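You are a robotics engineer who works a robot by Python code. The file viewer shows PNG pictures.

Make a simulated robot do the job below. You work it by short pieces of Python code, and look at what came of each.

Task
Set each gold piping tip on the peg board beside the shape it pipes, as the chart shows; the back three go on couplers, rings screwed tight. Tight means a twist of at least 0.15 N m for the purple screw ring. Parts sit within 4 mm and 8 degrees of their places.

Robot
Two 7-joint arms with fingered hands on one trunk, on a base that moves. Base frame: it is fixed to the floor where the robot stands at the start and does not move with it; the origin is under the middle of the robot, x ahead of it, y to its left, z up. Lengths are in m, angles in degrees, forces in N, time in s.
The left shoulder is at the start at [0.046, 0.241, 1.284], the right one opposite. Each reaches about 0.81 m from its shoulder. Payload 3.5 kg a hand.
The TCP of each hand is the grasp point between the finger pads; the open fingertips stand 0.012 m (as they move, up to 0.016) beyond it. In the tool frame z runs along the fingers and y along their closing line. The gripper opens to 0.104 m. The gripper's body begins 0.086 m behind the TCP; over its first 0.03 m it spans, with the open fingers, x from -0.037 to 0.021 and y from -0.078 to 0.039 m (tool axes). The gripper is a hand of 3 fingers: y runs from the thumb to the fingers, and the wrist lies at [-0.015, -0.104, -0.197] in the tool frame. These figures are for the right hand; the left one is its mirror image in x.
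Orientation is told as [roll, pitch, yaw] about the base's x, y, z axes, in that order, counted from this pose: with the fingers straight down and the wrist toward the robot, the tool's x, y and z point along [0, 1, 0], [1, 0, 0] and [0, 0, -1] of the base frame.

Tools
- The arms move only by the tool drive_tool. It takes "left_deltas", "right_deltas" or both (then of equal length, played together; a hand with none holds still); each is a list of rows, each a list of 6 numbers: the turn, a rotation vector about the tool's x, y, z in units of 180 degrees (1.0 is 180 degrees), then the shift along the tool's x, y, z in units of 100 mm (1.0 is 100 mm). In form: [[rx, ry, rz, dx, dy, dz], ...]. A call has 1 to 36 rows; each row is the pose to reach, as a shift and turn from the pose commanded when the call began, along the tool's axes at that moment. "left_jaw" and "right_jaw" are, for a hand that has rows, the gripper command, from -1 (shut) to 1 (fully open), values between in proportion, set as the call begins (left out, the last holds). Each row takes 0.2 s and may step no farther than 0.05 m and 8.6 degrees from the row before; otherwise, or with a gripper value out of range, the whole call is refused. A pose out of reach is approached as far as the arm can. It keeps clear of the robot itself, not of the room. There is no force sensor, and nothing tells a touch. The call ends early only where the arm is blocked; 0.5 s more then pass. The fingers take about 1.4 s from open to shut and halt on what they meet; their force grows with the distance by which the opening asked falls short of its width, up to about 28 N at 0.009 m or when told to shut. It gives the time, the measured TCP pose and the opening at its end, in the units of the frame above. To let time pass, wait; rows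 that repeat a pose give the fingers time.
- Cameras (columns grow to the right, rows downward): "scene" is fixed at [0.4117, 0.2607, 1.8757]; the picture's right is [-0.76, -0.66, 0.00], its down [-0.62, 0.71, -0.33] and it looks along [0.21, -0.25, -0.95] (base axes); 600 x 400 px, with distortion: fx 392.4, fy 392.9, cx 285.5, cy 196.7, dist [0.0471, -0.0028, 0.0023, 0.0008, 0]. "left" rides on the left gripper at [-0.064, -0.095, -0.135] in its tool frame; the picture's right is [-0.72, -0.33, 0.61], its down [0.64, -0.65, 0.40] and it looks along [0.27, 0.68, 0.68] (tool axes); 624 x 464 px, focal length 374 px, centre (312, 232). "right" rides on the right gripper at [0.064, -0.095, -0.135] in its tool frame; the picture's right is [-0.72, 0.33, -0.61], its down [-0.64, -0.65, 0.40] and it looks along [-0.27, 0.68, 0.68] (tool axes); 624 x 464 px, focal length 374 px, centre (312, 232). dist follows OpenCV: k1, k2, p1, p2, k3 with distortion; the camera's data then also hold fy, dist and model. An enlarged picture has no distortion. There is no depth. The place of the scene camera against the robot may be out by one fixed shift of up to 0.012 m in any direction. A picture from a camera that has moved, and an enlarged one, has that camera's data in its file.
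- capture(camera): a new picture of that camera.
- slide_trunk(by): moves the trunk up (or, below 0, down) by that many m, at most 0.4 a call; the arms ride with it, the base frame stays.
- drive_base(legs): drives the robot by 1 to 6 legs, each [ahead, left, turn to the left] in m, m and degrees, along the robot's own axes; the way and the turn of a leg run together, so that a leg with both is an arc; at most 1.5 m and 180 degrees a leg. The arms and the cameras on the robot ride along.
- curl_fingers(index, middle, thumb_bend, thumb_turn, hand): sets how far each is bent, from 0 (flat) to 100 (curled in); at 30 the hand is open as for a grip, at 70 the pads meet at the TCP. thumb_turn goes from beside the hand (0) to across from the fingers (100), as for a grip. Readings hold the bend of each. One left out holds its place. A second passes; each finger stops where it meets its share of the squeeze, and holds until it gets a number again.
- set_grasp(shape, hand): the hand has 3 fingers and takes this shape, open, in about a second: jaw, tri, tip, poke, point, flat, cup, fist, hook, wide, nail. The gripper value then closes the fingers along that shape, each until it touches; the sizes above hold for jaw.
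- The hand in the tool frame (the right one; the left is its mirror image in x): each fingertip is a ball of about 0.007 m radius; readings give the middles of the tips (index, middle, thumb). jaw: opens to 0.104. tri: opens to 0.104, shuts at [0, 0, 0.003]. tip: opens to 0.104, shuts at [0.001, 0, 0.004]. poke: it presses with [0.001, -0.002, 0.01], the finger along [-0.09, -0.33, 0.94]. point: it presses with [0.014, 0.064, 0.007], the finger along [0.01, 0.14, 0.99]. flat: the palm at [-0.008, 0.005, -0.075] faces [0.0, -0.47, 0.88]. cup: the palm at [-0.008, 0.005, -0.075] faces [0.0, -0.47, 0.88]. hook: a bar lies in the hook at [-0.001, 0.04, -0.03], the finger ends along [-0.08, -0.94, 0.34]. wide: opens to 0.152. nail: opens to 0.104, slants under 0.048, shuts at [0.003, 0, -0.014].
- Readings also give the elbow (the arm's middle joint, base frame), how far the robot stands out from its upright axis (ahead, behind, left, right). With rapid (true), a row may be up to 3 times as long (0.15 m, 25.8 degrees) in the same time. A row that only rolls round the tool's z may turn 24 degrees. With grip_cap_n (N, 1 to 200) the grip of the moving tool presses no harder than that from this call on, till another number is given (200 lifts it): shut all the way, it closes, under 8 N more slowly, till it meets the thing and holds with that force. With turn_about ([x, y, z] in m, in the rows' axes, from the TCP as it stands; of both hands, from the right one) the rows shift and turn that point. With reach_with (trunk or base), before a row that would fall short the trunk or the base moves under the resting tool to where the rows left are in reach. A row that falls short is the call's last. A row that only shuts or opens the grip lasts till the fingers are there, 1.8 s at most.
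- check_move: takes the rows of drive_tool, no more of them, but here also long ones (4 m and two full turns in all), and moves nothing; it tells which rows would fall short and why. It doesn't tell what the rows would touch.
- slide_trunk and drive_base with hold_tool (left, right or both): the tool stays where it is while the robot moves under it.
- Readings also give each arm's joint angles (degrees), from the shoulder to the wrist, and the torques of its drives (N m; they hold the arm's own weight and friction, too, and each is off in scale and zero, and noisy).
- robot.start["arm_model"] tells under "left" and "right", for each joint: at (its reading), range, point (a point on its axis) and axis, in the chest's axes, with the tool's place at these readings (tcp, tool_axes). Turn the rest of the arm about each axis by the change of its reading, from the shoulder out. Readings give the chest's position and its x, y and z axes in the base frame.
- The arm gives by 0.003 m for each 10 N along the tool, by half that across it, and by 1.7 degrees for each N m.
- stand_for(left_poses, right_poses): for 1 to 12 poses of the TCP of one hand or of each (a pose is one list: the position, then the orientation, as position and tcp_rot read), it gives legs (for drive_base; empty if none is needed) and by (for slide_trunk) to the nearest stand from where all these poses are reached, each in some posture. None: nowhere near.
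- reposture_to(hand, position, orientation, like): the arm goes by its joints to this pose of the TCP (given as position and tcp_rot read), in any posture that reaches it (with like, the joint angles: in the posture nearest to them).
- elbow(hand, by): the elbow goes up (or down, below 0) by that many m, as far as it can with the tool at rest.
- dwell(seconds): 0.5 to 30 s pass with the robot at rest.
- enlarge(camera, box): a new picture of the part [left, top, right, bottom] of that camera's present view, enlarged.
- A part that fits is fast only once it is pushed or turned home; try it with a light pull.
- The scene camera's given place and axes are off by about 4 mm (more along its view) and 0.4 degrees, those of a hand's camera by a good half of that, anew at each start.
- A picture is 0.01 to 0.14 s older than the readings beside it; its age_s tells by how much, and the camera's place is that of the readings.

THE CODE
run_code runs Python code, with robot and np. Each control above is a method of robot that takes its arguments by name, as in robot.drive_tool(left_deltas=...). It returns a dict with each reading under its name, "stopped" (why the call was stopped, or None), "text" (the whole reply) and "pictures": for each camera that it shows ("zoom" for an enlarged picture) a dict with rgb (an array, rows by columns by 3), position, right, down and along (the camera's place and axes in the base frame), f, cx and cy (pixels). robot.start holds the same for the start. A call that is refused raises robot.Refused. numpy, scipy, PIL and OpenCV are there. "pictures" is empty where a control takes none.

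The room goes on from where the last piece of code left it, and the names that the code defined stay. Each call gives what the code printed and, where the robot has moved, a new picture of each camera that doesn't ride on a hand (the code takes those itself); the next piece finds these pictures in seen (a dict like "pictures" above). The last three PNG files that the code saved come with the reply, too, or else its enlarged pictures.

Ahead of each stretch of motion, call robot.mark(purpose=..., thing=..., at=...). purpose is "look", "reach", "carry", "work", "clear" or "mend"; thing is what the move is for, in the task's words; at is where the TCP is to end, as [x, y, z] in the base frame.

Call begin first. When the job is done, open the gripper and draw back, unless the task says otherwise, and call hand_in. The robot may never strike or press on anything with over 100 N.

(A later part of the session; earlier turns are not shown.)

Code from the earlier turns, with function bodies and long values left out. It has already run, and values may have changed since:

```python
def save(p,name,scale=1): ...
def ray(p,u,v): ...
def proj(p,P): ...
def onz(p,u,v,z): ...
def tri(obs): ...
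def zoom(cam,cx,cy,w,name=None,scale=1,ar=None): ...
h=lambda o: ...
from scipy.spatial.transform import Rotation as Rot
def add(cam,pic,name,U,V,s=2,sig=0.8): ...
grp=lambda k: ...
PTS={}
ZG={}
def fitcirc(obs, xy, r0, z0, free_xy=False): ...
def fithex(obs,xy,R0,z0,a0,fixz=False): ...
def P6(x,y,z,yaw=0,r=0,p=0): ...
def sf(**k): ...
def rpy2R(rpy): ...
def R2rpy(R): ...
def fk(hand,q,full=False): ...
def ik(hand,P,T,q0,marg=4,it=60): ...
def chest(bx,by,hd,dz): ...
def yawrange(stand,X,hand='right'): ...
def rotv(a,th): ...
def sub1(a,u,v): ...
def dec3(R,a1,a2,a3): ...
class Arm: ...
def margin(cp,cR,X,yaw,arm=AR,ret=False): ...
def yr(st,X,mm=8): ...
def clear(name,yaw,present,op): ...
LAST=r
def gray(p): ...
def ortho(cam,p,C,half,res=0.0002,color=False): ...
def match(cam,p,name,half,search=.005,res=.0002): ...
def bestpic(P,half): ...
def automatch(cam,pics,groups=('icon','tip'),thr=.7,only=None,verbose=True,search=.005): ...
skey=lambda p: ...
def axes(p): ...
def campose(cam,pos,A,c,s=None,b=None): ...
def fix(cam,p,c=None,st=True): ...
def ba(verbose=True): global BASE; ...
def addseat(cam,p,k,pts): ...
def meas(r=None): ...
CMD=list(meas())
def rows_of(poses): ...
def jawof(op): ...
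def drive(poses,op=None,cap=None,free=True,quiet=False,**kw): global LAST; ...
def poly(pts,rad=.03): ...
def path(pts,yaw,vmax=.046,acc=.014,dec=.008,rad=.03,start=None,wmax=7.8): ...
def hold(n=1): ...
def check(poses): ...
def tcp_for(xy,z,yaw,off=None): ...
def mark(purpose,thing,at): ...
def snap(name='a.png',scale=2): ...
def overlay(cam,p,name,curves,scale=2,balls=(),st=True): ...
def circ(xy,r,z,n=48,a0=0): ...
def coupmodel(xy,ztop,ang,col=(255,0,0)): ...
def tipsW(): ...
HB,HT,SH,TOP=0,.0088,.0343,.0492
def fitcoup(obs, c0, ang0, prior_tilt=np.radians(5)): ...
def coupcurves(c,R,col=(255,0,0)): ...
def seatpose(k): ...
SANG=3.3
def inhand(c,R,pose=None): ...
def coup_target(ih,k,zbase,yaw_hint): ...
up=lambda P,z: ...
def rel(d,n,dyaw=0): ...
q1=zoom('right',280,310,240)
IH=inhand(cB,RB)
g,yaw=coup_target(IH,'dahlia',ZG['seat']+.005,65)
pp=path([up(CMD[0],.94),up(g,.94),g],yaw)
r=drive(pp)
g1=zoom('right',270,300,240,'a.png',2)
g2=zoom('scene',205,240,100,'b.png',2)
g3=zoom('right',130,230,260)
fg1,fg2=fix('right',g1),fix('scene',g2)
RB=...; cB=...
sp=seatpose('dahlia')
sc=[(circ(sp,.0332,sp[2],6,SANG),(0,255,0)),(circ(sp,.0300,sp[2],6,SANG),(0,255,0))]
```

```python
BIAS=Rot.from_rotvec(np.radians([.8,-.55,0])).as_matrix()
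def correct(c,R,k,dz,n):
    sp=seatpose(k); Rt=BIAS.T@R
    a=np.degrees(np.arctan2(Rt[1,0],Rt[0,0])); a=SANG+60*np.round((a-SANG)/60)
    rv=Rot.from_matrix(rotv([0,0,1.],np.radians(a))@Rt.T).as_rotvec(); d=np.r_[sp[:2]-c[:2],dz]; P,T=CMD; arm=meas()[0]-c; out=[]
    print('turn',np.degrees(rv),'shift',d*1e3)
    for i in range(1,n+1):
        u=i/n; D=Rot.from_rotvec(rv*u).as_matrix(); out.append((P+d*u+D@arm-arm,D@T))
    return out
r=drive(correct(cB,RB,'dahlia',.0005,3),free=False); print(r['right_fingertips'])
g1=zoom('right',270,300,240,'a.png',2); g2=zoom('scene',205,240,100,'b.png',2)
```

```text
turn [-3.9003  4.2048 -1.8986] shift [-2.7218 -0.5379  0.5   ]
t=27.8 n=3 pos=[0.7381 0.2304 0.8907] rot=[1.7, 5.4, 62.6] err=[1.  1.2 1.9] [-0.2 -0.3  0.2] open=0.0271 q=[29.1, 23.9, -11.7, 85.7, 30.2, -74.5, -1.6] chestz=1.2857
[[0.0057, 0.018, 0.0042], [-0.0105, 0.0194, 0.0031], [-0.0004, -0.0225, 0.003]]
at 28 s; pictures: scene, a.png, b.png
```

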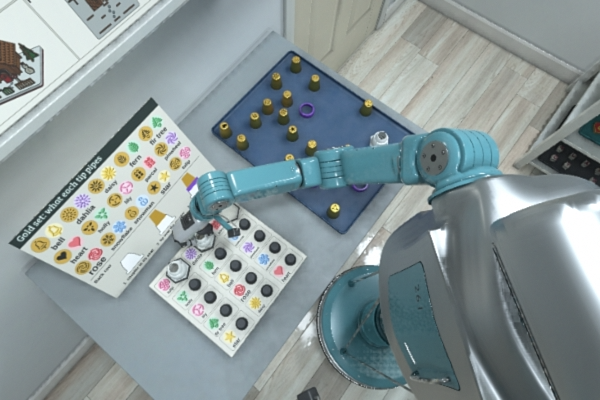

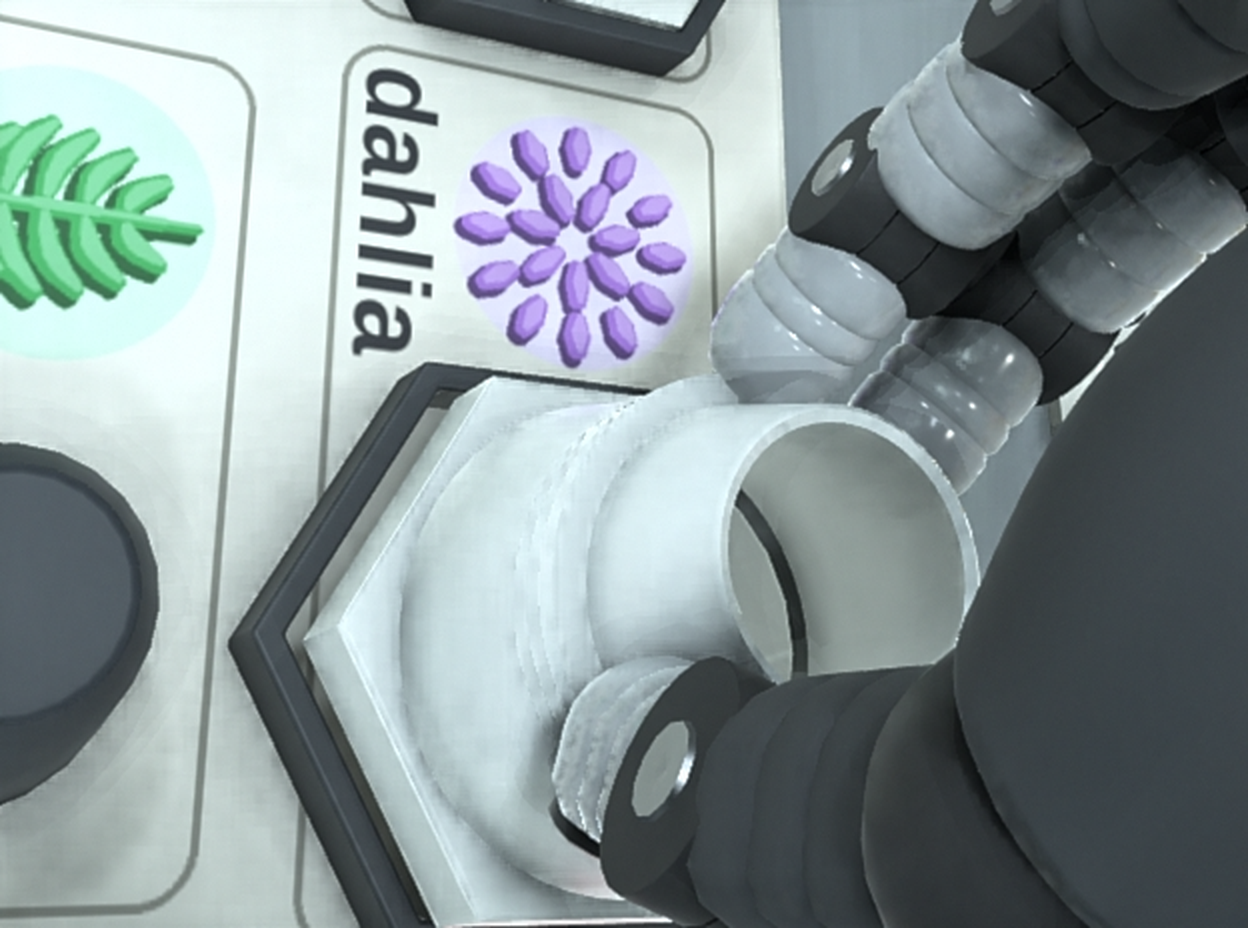

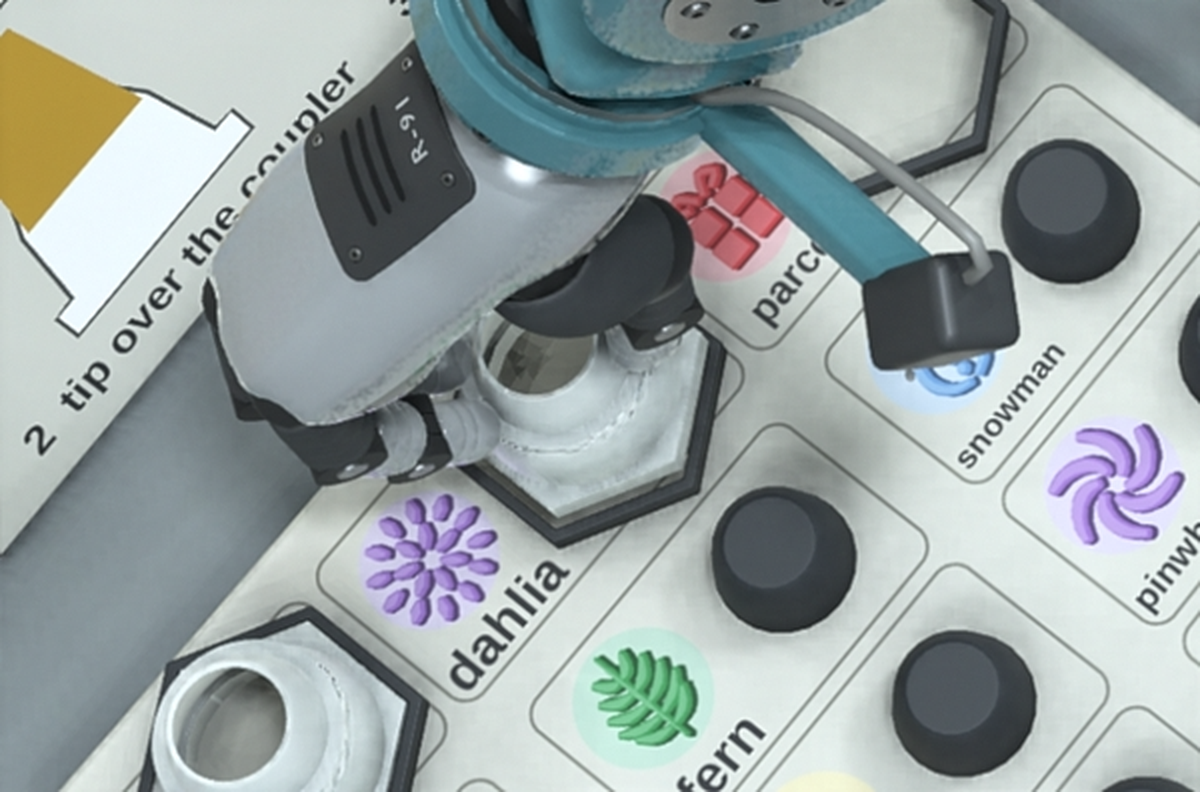

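```python
addseat('right',g1,'dahlia',[(426,363),(256,625)])
g3=zoom('right',130,230,260)
automatch('right',[g1,g3],('icon',),only=['icon:dahlia','icon:fern','icon:bell','icon:holly'],thr=.9)
ba(False)
fg1,fg2=fix('right',g1),fix('scene',g2)
cB,RB=fitcoup([(fg1,'c',HT,.0292,[(493,377),(337,626),(477,917)]),(fg1,'c',HB,.0292,[(304,637),(439,922)]),(fg1,'o',TOP,.012,[(727,545),(755,462),(830,422),(920,470),(964,590),(750,645)]),(fg2,'c',HB,.0292,[(553,520),(684,469)]),(fg2,'o',TOP,.012,[(533,394),(584,368),(492,372)])],[*seatpose('dahlia')[:2],.851],3.3,np.radians(10))
sp=seatpose('dahlia'); print(sp,(cB-sp)*1e3)
sc=[(circ(sp,.0332,sp[2],6,SANG),(0,255,0)),(circ(sp,.0300,sp[2],6,SANG),(0,255,0))]
overlay('right',g1,'a.png',coupcurves(cB,RB)+sc); overlay('scene',g2,'b.png',coupcurves(cB,RB)+sc)
```

```text
right icon:bell:0.98(0.1,-0.2) icon:dahlia:0.98(0.3,-0.3) icon:fern:0.96(0.3,-0.3)
base [0.7378 0.2232 0.8518] tilt [ 0.47 -0.42] ang 3.34 rms mm 0.25
[0.737  0.2239 0.8494] [ 0.7249 -0.642   2.4928]
at 28 s; pictures: a.png, b.png
```

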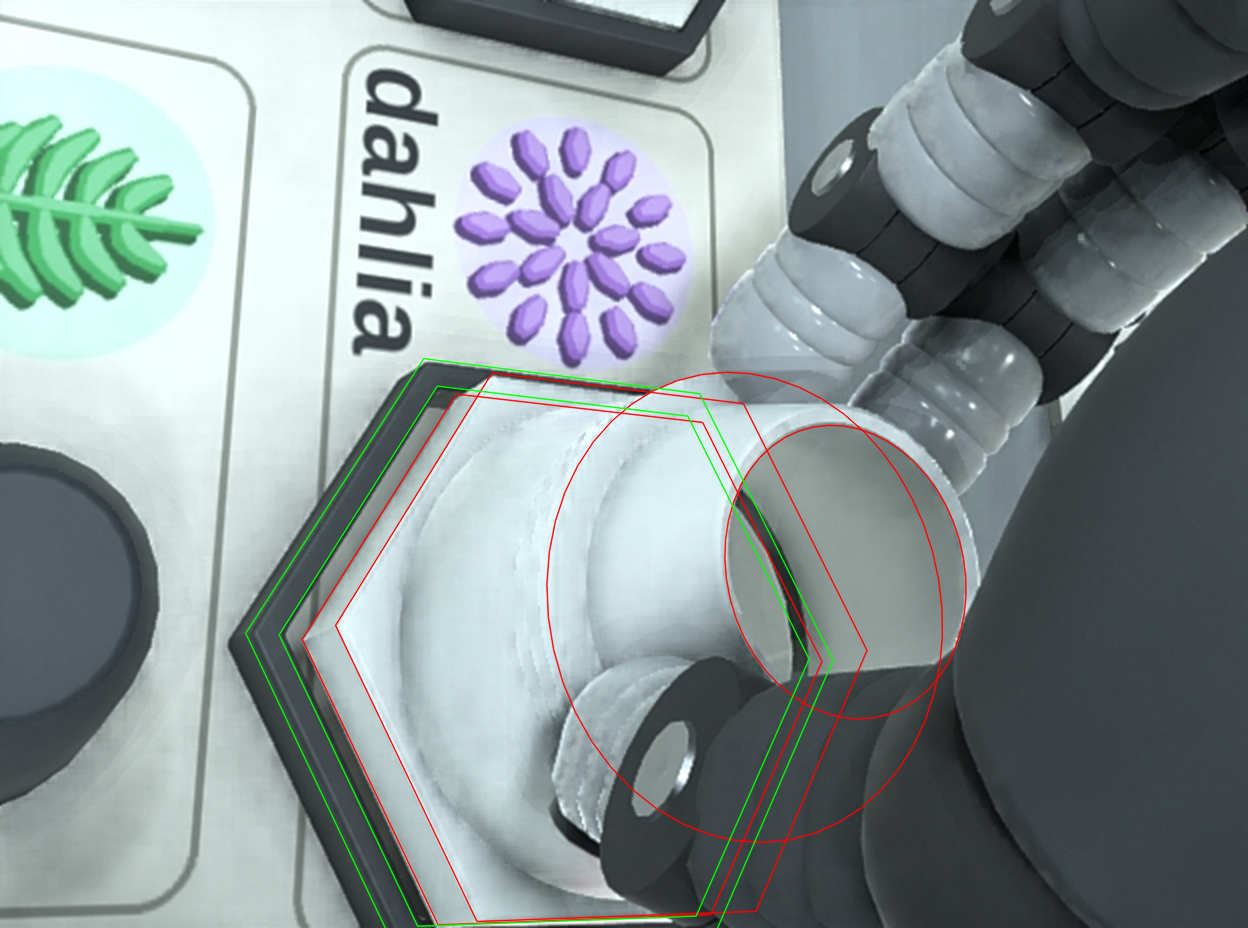

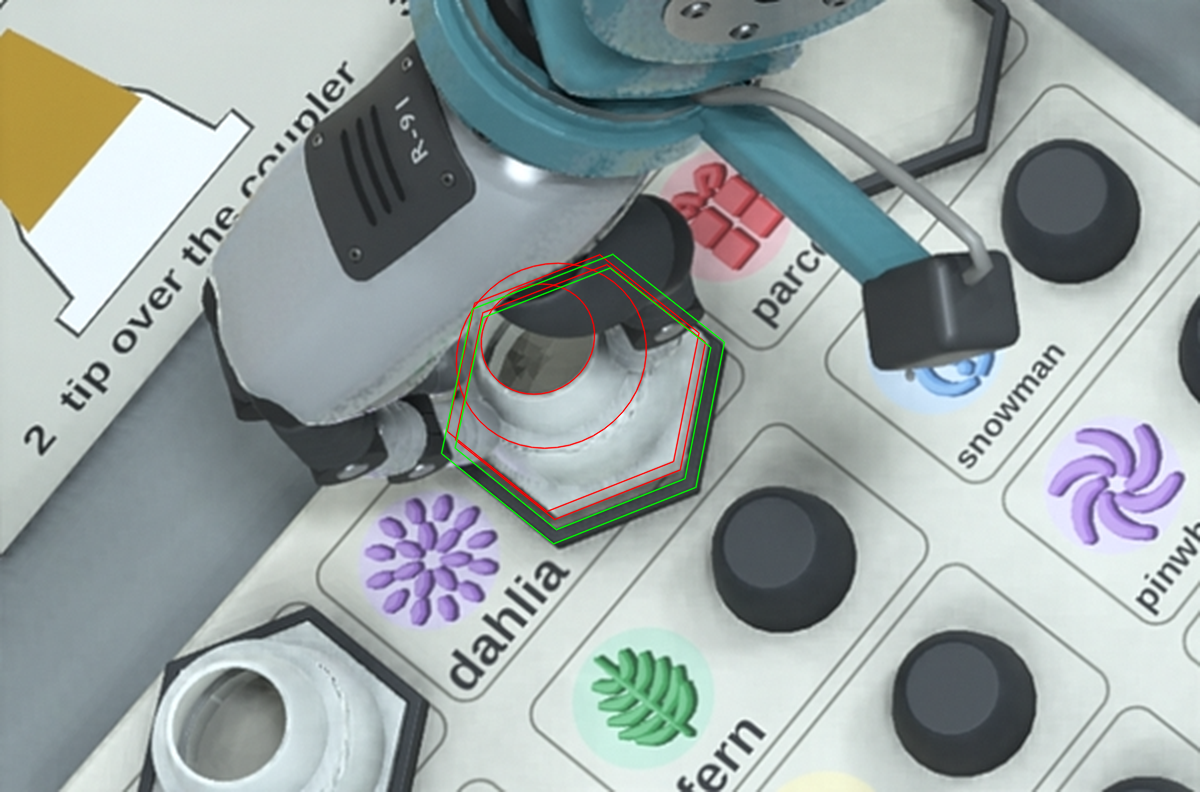

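```python
def lower(dxy,dz):
    P,R=CMD; d=np.r_[dxy,0]
    return [(P+d+[0,0,z],R) for z in (-.0005,-.003,.55*dz,.85*dz,dz)]
r=drive(lower([-.0006,.0006],-.013),free=False); print(r['right_fingertips'],r['right_joint torques'])
g1=zoom('right',270,300,240,'a.png',2)
```

```text
t=29.0 n=5 pos=[0.7372 0.2318 0.8778] rot=[1.6, 5.3, 62.5] err=[0.7 2.  2. ] [-0.1 -0.4  0.1] open=0.0271 q=[28.7, 23.4, -12.0, 83.9, 29.9, -72.3, -2.3] chestz=1.2857
[[0.0059, 0.0174, 0.0035], [-0.012, 0.0193, 0.0039], [-0.0004, -0.0225, 0.003]] [8.87, 3.38, 1.97, 3.48, 0.08, 0.44, -0.01]
at 29 s; pictures: scene, a.png
```

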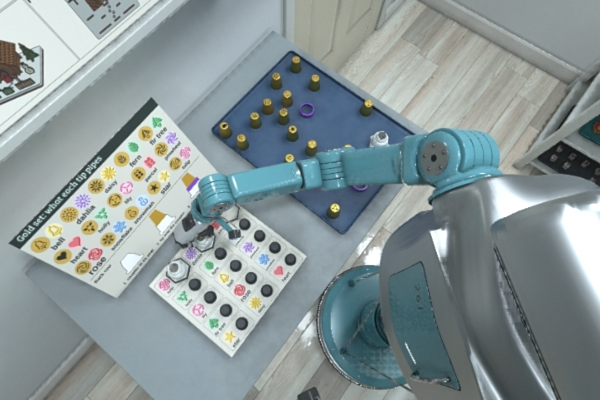

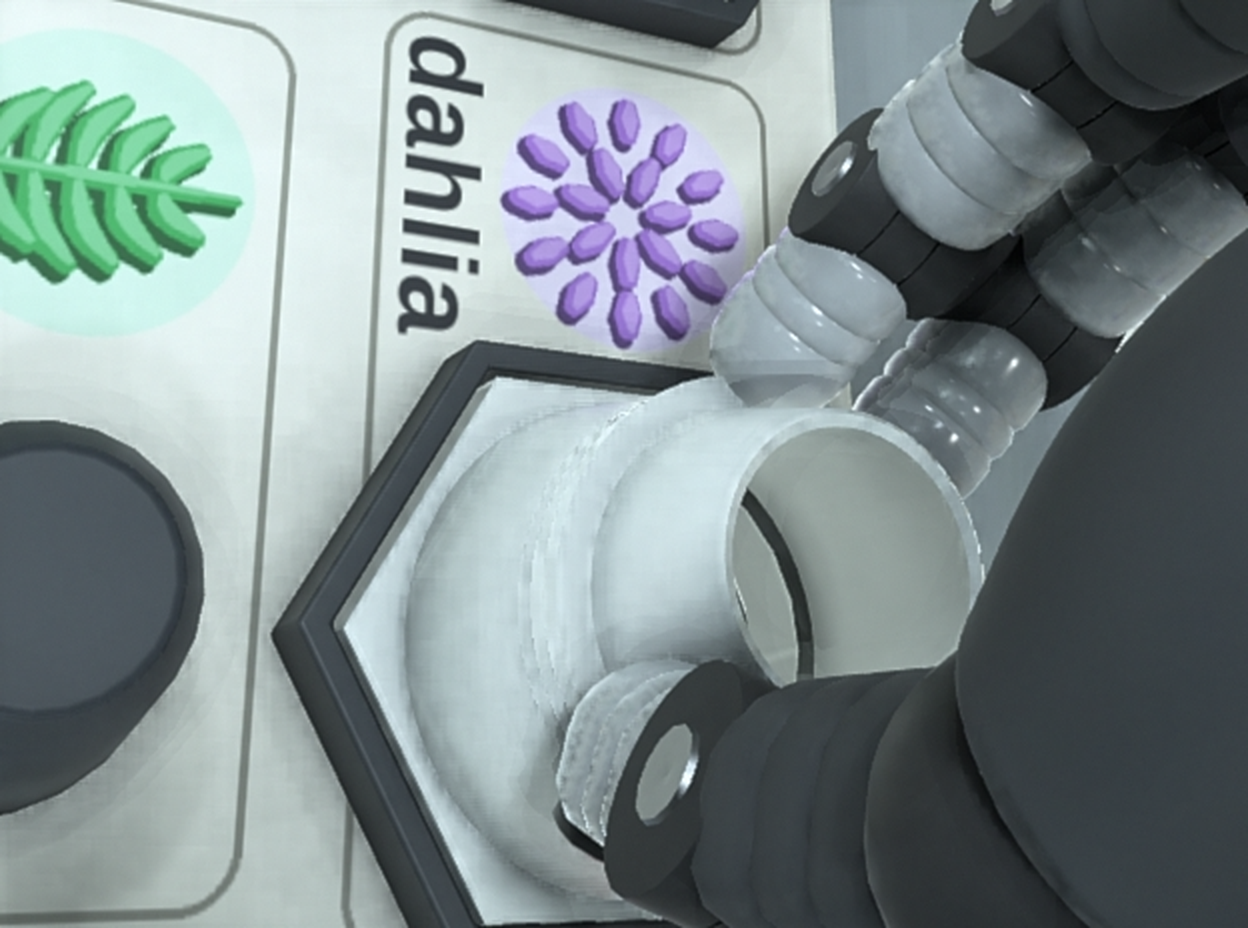

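```python
mark('clear','coupler',up(CMD[0],.94))
r=drive(hold(),op=.058,free=False)
OFF=np.array([-.002,-.0025,0])
g=tcp_for(PTS['coup:coupC'],.856,72)
pp=path([up(CMD[0],.94),up(g,.94),g],72); c=check(pp); print(len(pp),c)
if c.startswith('every'):
    mark('reach','coupler',g)
    r=drive(pp); print(r['right_elbow'])
    g2=zoom('scene',205,240,100,'b.png',1.5)
    q1=zoom('right',270,300,240)
    overlay('right',q1,'c.png',coupmodel(PTS['coup:coupC'],ZG['coup'],1.9),st=False)
```

```text
t=30.5 n=1 pos=[0.7371 0.2303 0.876 ] rot=[1.6, 5.4, 62.6] err=[0.6 0.5 0.2] [-0.2 -0.4  0.2] open=0.0573 q=[28.6, 23.3, -12.0, 83.7, 29.8, -72.2, -2.4] chestz=1.2857
20 every row is in reach
right fingertips at the last pose, as now bent (base frame): [[0.565, -0.283, 0.852], [0.581, -0.288, 0.852], [0.548, -0.355, 0.853]]
t=34.8 n=20 pos=[ 0.5595 -0.3209  0.8562] rot=[-0.1, 0.0, 71.9] err=[ 0.3 -2.2  0.2] [-0.  -0.1 -0.1] open=0.0569 q=[-51.3, 4.9, 68.2, 102.7, 89.4, -80.2, -89.5] chestz=1.2861
[0.2799, -0.3474, 1.1051]
at 35 s; pictures: scene, b.png, c.png
```

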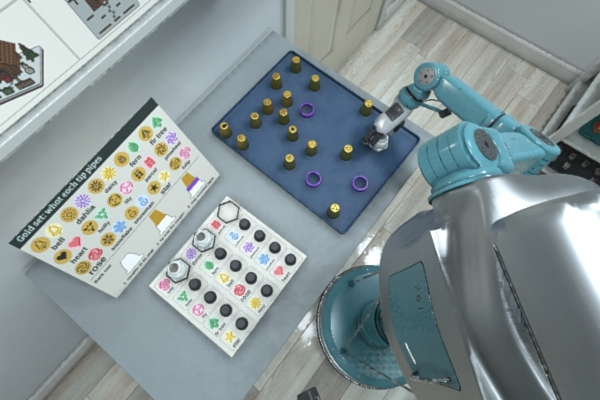

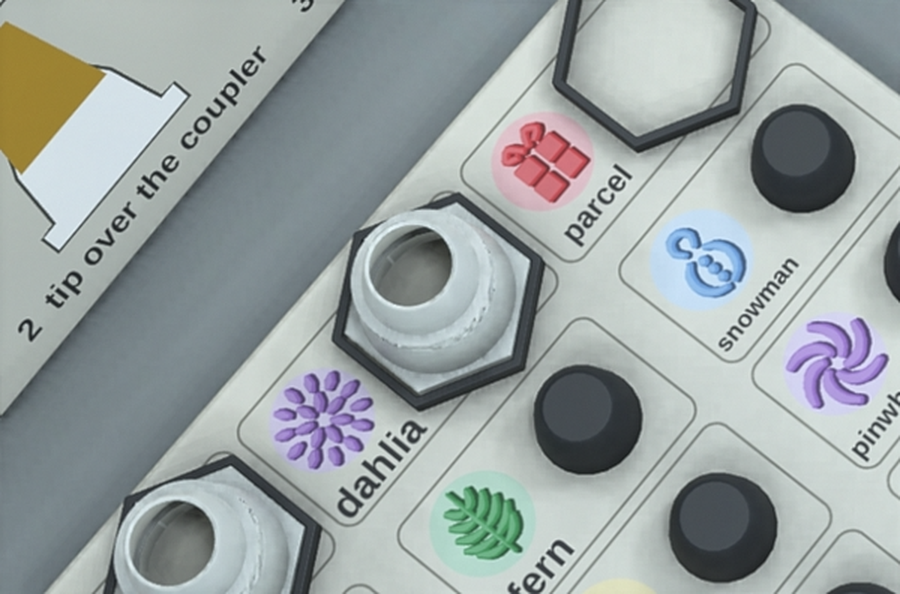

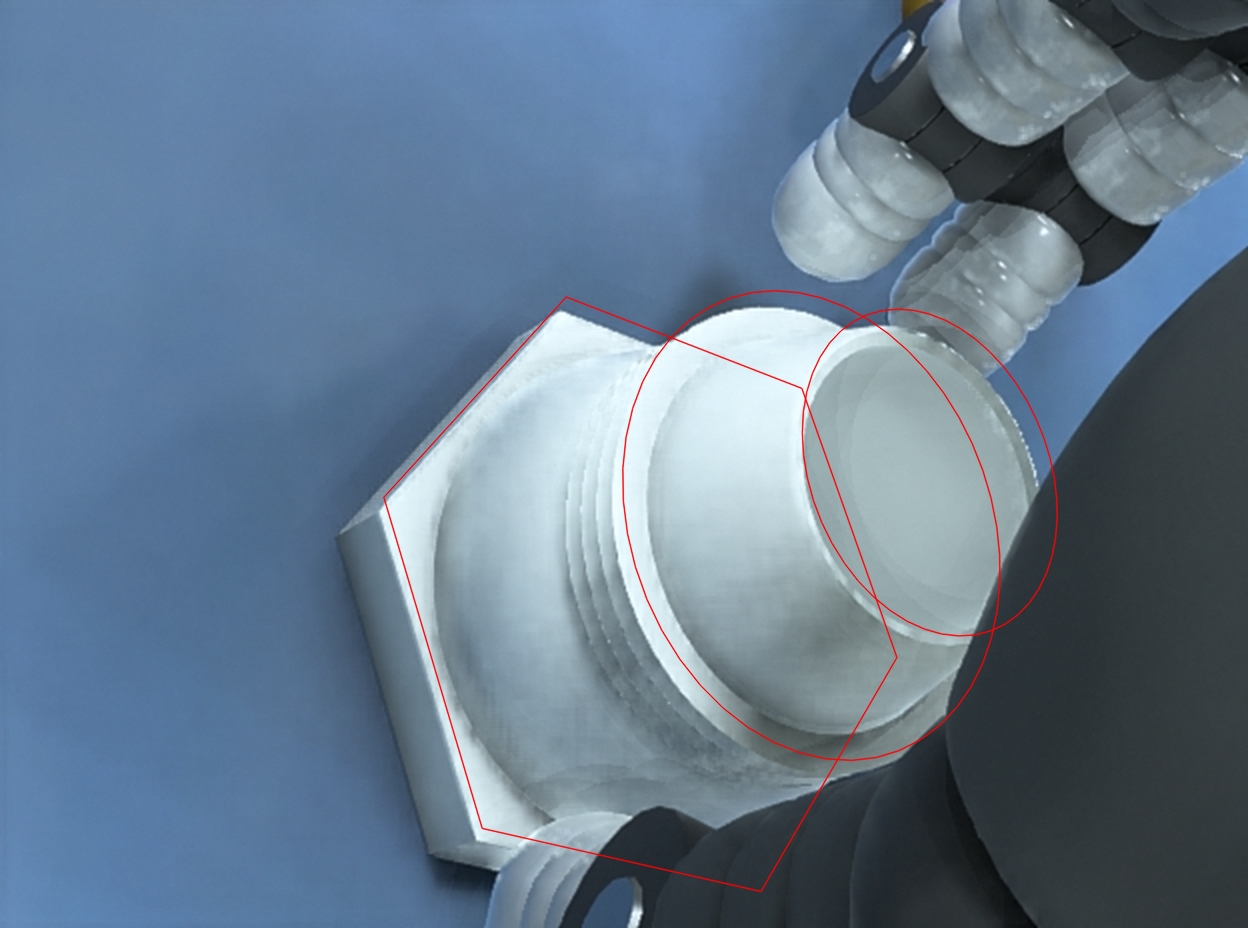

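```python
r=drive(hold(),op=0,cap=12,free=False); print(r['right_fingertips'])
g1=zoom('right',270,300,240,'a.png',2); g2=zoom('scene',378,138,100,'b.png',2)
```

```text
t=36.3 n=1 pos=[ 0.5596 -0.3208  0.8566] rot=[-0.1, 0.1, 71.9] err=[ 0.3 -1.2  0.5] [-0.1 -0.  -0.1] open=0.0343 q=[-51.3, 4.9, 68.2, 102.9, 89.3, -80.2, -89.4] chestz=1.2861
[[0.0055, 0.0225, 0.0041], [-0.0103, 0.0218, 0.0043], [0.0, -0.0273, 0.0026]]
at 36 s; pictures: scene, a.png, b.png
```

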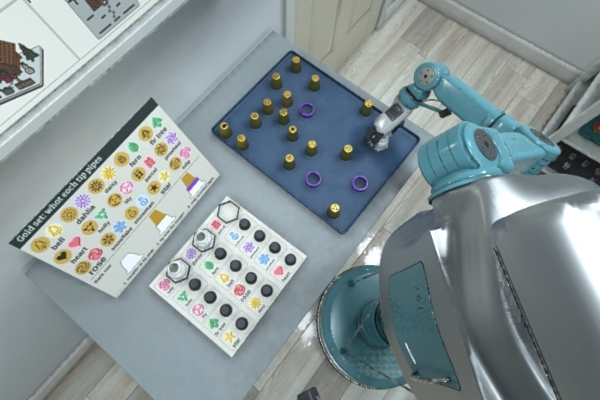

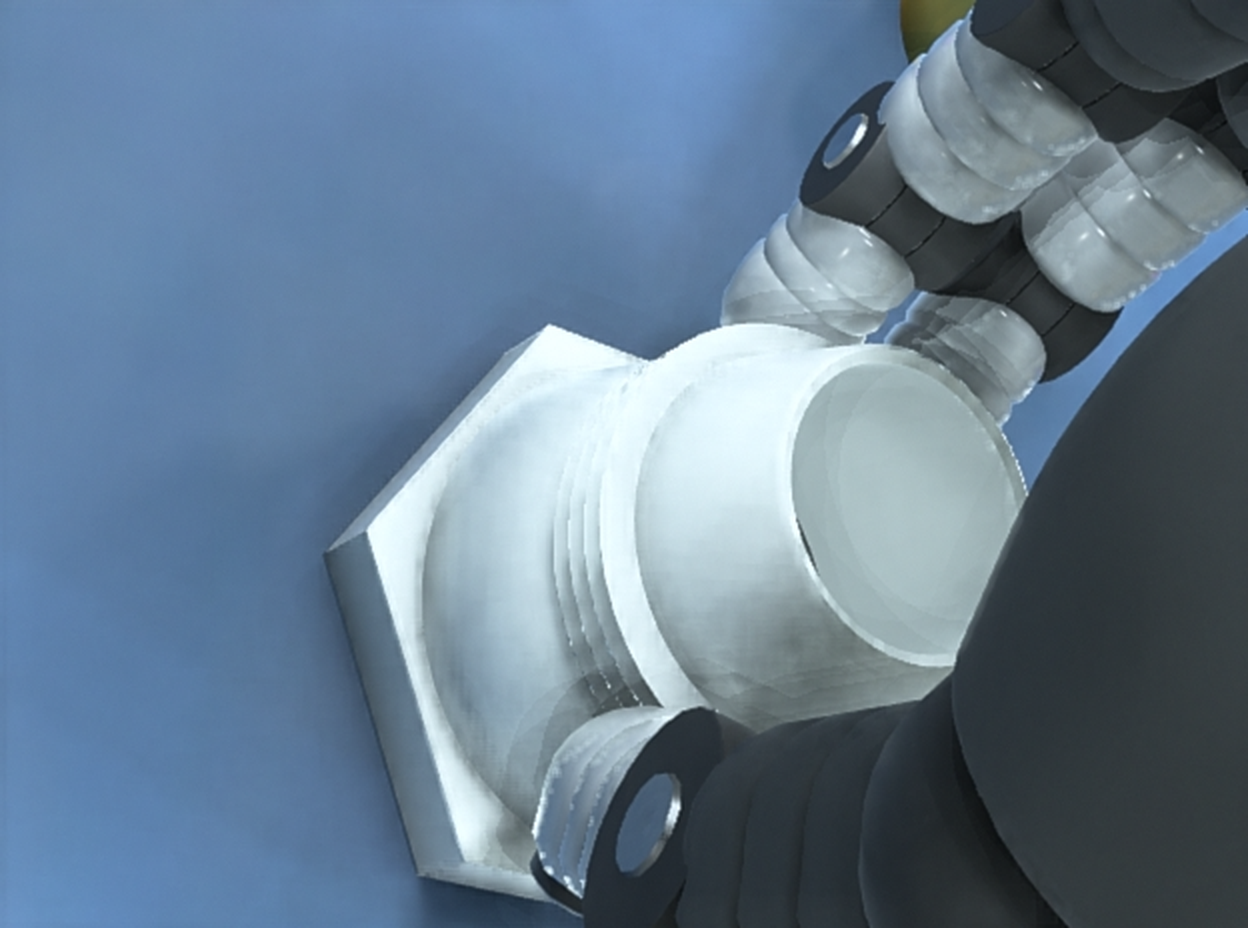

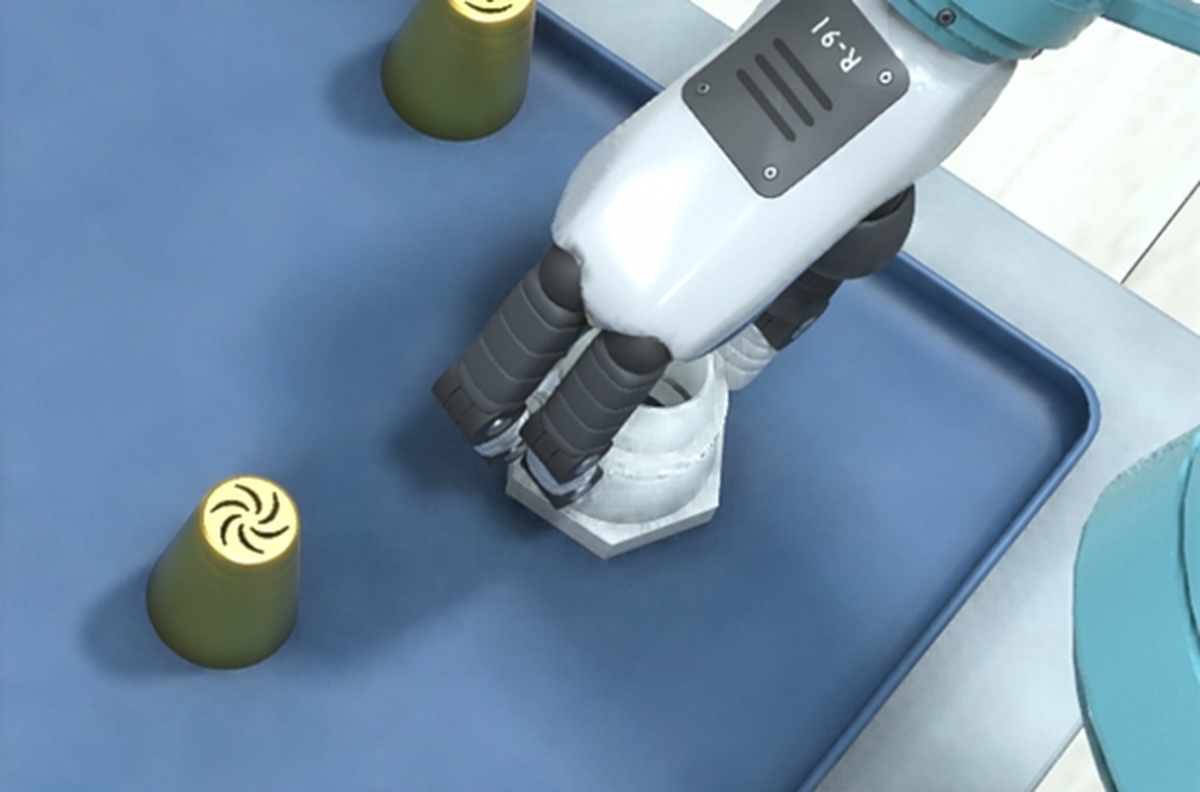

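```python
fg1,fg2=fix('right',g1),fix('scene',g2)
cC,RC=fitcoup([(fg1,'c',HT,.0292,[(549,324),(367,529),(464,860)]),(fg1,'c',HB,.0292,[(325,553),(418,875)]),(fg1,'o',TOP,.012,[(792,470),(815,392),(880,362),(830,590),(930,653),(985,430)]),(fg2,'c',HB,.0292,[(605,559),(506,493),(715,520)]),(fg2,'c',HT,.0292,[(609,543),(719,505)])],[.56,-.323,.827],1.9)
IH=inhand(cC,RC); print(IH[0])
g,yaw=coup_target(IH,'parcel',ZG['seat']+.005,72); print(g,yaw)
pp=path([up(CMD[0],.935),up(g,.935),g],yaw); c=check(pp); print(len(pp),c); assert c.startswith('every')
mark('carry','coupler',g-[0,0,.0135])
r=drive(pp); print(r['right_fingertips'])
g1=zoom('right',270,300,240,'a.png',2); g2=zoom('scene',228,213,100,'b.png',2)
```

```text
base [ 0.5598 -0.324   0.8258] tilt [ 0.37 -0.16] ang 2.44 rms mm 0.37
[-0.0011 -0.003   0.0309]
[0.7427 0.1276 0.8852] 72.75673441755941
17 every row is in reach
right fingertips at the last pose, as now bent (base frame): [[0.744, 0.151, 0.882], [0.76, 0.146, 0.882], [0.735, 0.103, 0.883]]
t=40.2 n=17 pos=[0.7425 0.1305 0.8872] rot=[0.1, 0.1, 72.8] err=[-0.2  2.9  2. ] [-0.1  0.1  0. ] open=0.0318 q=[10.2, 28.5, 6.4, 99.2, 43.0, -72.9, -23.0] chestz=1.2856
[[0.0055, 0.0225, 0.0041], [-0.0116, 0.0206, 0.0041], [-0.0002, -0.0264, 0.0024]]
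at 40 s; pictures: scene, a.png, b.png
```

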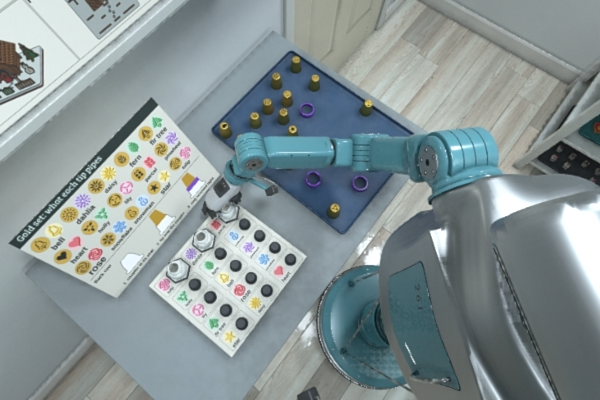

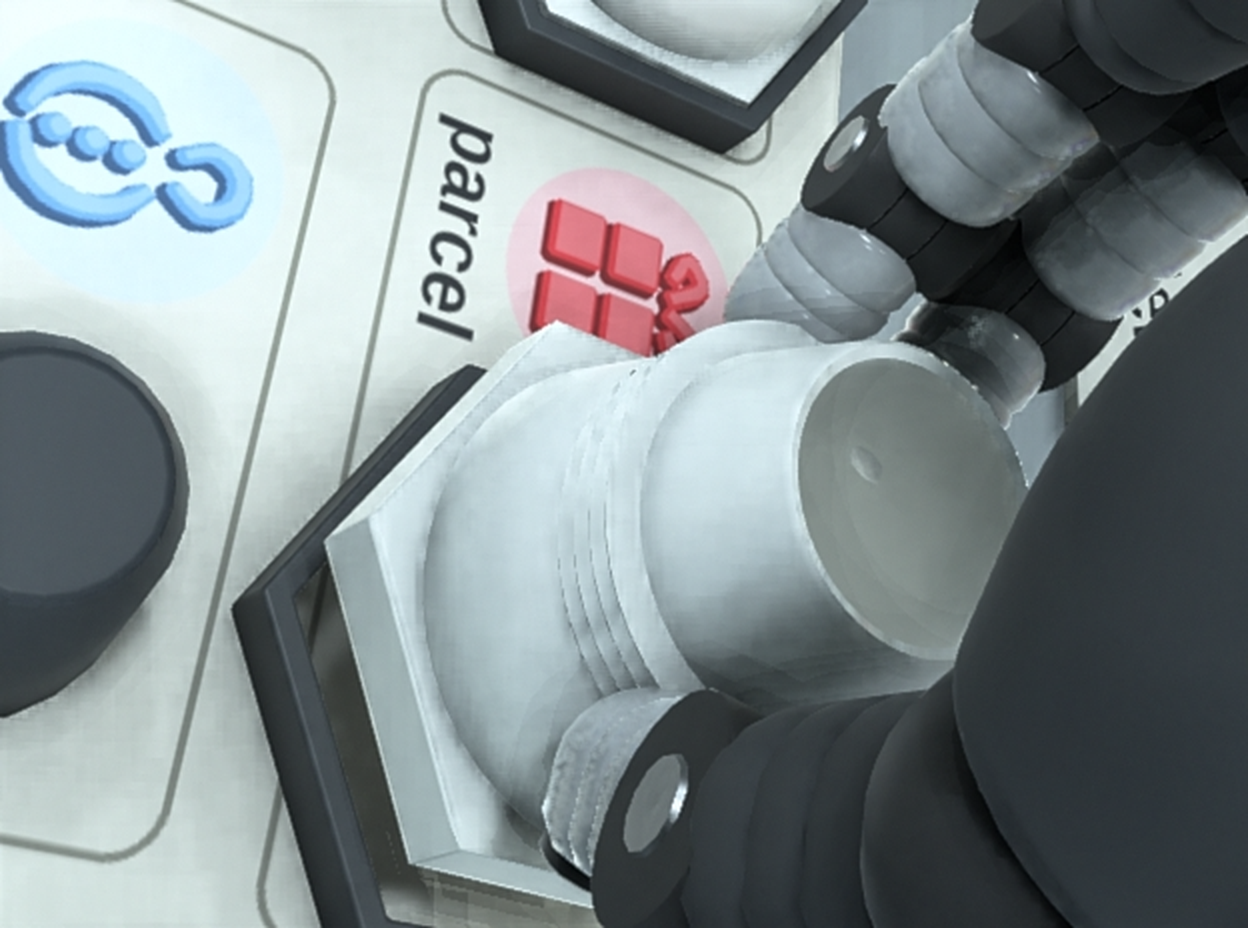

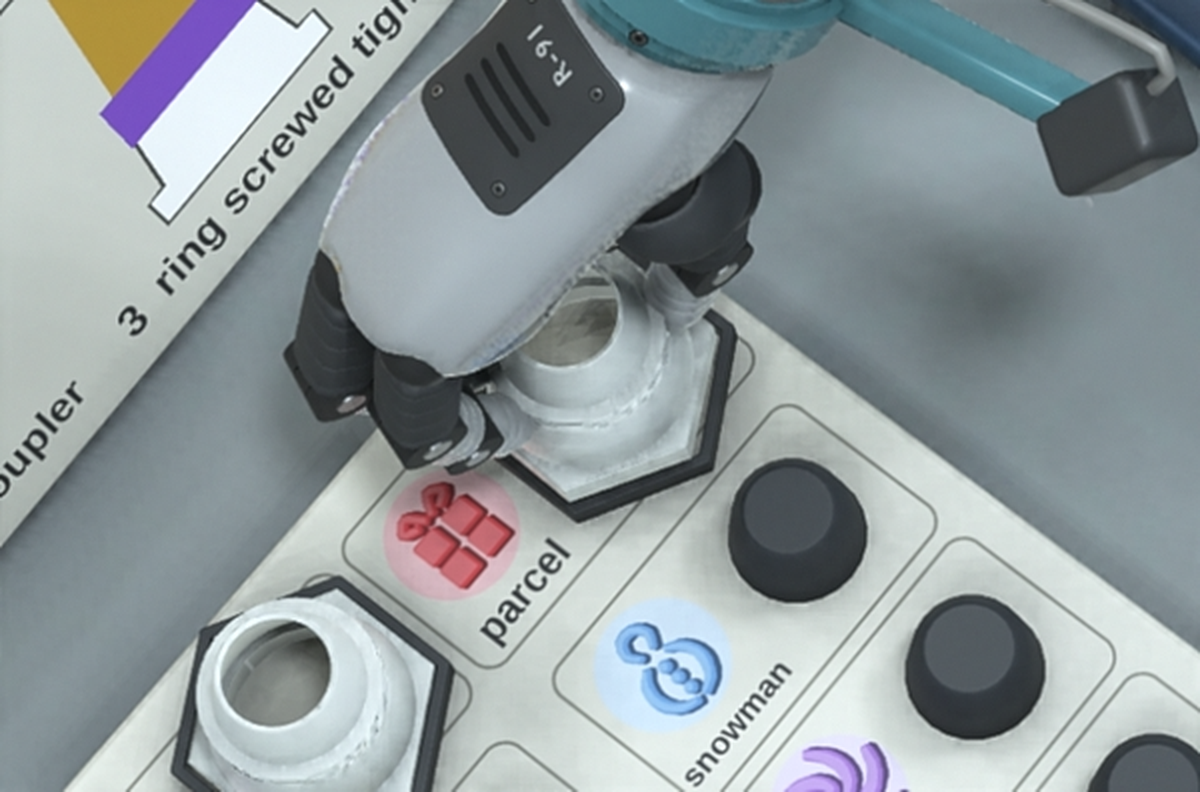

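```python
addseat('right',g1,'parcel',[(471,364),(264,589)])
g3=zoom('right',130,230,260)
automatch('right',[g1,g3],('icon',),only=['icon:snowman','icon:pinwheel','icon:fern','icon:bell'],thr=.9)
ba(False)
fg1,fg2=fix('right',g1),fix('scene',g2)
cC,RC=fitcoup([(fg1,'c',HT,.0292,[(556,321),(367,517),(458,850)]),(fg1,'c',HB,.0292,[(326,541),(410,863)]),(fg1,'o',TOP,.012,[(798,465),(820,387),(885,357),(835,585),(935,647),(988,425)]),(fg2,'c',HB,.0292,[(570,503),(695,455)]),(fg2,'o',TOP,.012,[(562,366),(617,320),(600,352)])],[*seatpose('parcel')[:2],.854],3.3,np.radians(10))
sp=seatpose('parcel'); print(sp,(cC-sp)*1e3)
sc=[(circ(sp,.0332,sp[2],6,SANG),(0,255,0)),(circ(sp,.0300,sp[2],6,SANG),(0,255,0))]
overlay('right',g1,'a.png',coupcurves(cC,RC)+sc); overlay('scene',g2,'b.png',coupcurves(cC,RC)+sc)
```

```text
right icon:pinwheel:0.97(0.7,-0.5) icon:snowman:0.98(0.7,-0.4)
base [0.7414 0.1268 0.8568] tilt [0.11 0.16] ang 1.87 rms mm 0.35
[0.7434 0.1248 0.8494] [-2.0304  2.0412  7.3798]
at 40 s; pictures: a.png, b.png
```

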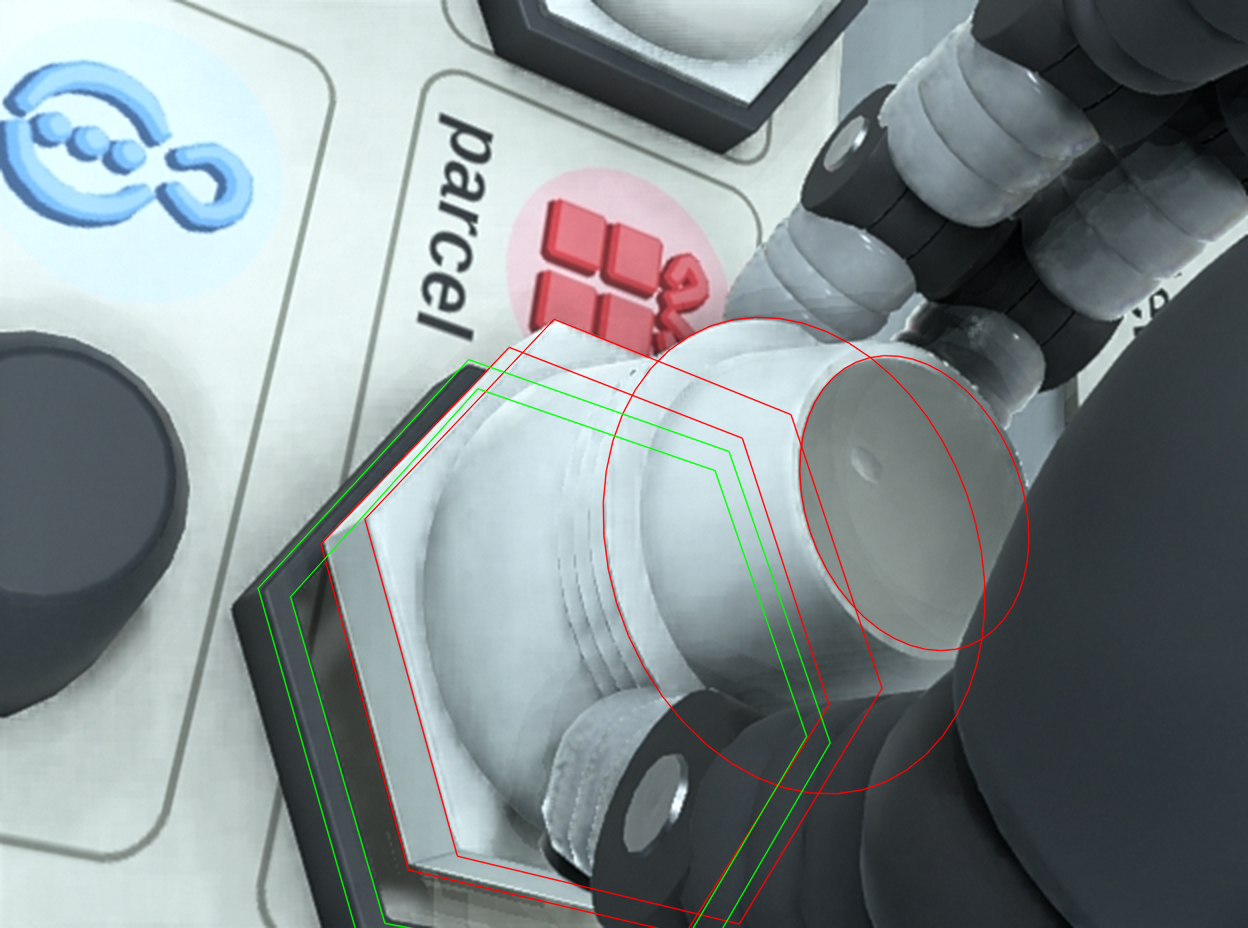

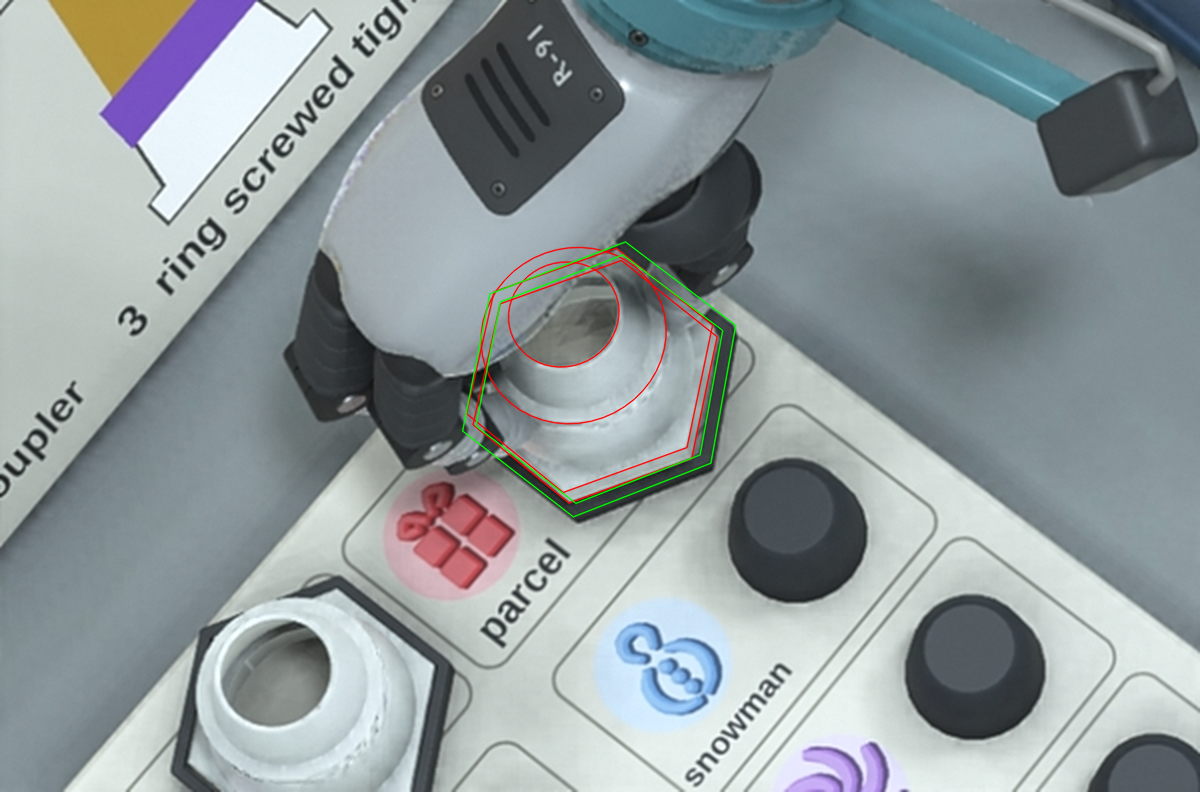

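```python
r=drive(rel([.002,-.002,-.005],2,1.3),free=False)
g1=zoom('right',270,300,240,'a.png',2); g2=zoom('scene',228,213,100,'b.png',2)
```

```text
t=41.0 n=2 pos=[0.7448 0.1272 0.8801] rot=[0.0, 0.0, 73.8] err=[ 0.2  0.5 -0.9] [ 0.  -0.  -0.3] open=0.0318 q=[10.3, 28.9, 6.4, 97.6, 44.3, -72.1, -25.1] chestz=1.2856
at 41 s; pictures: scene, a.png, b.png
```

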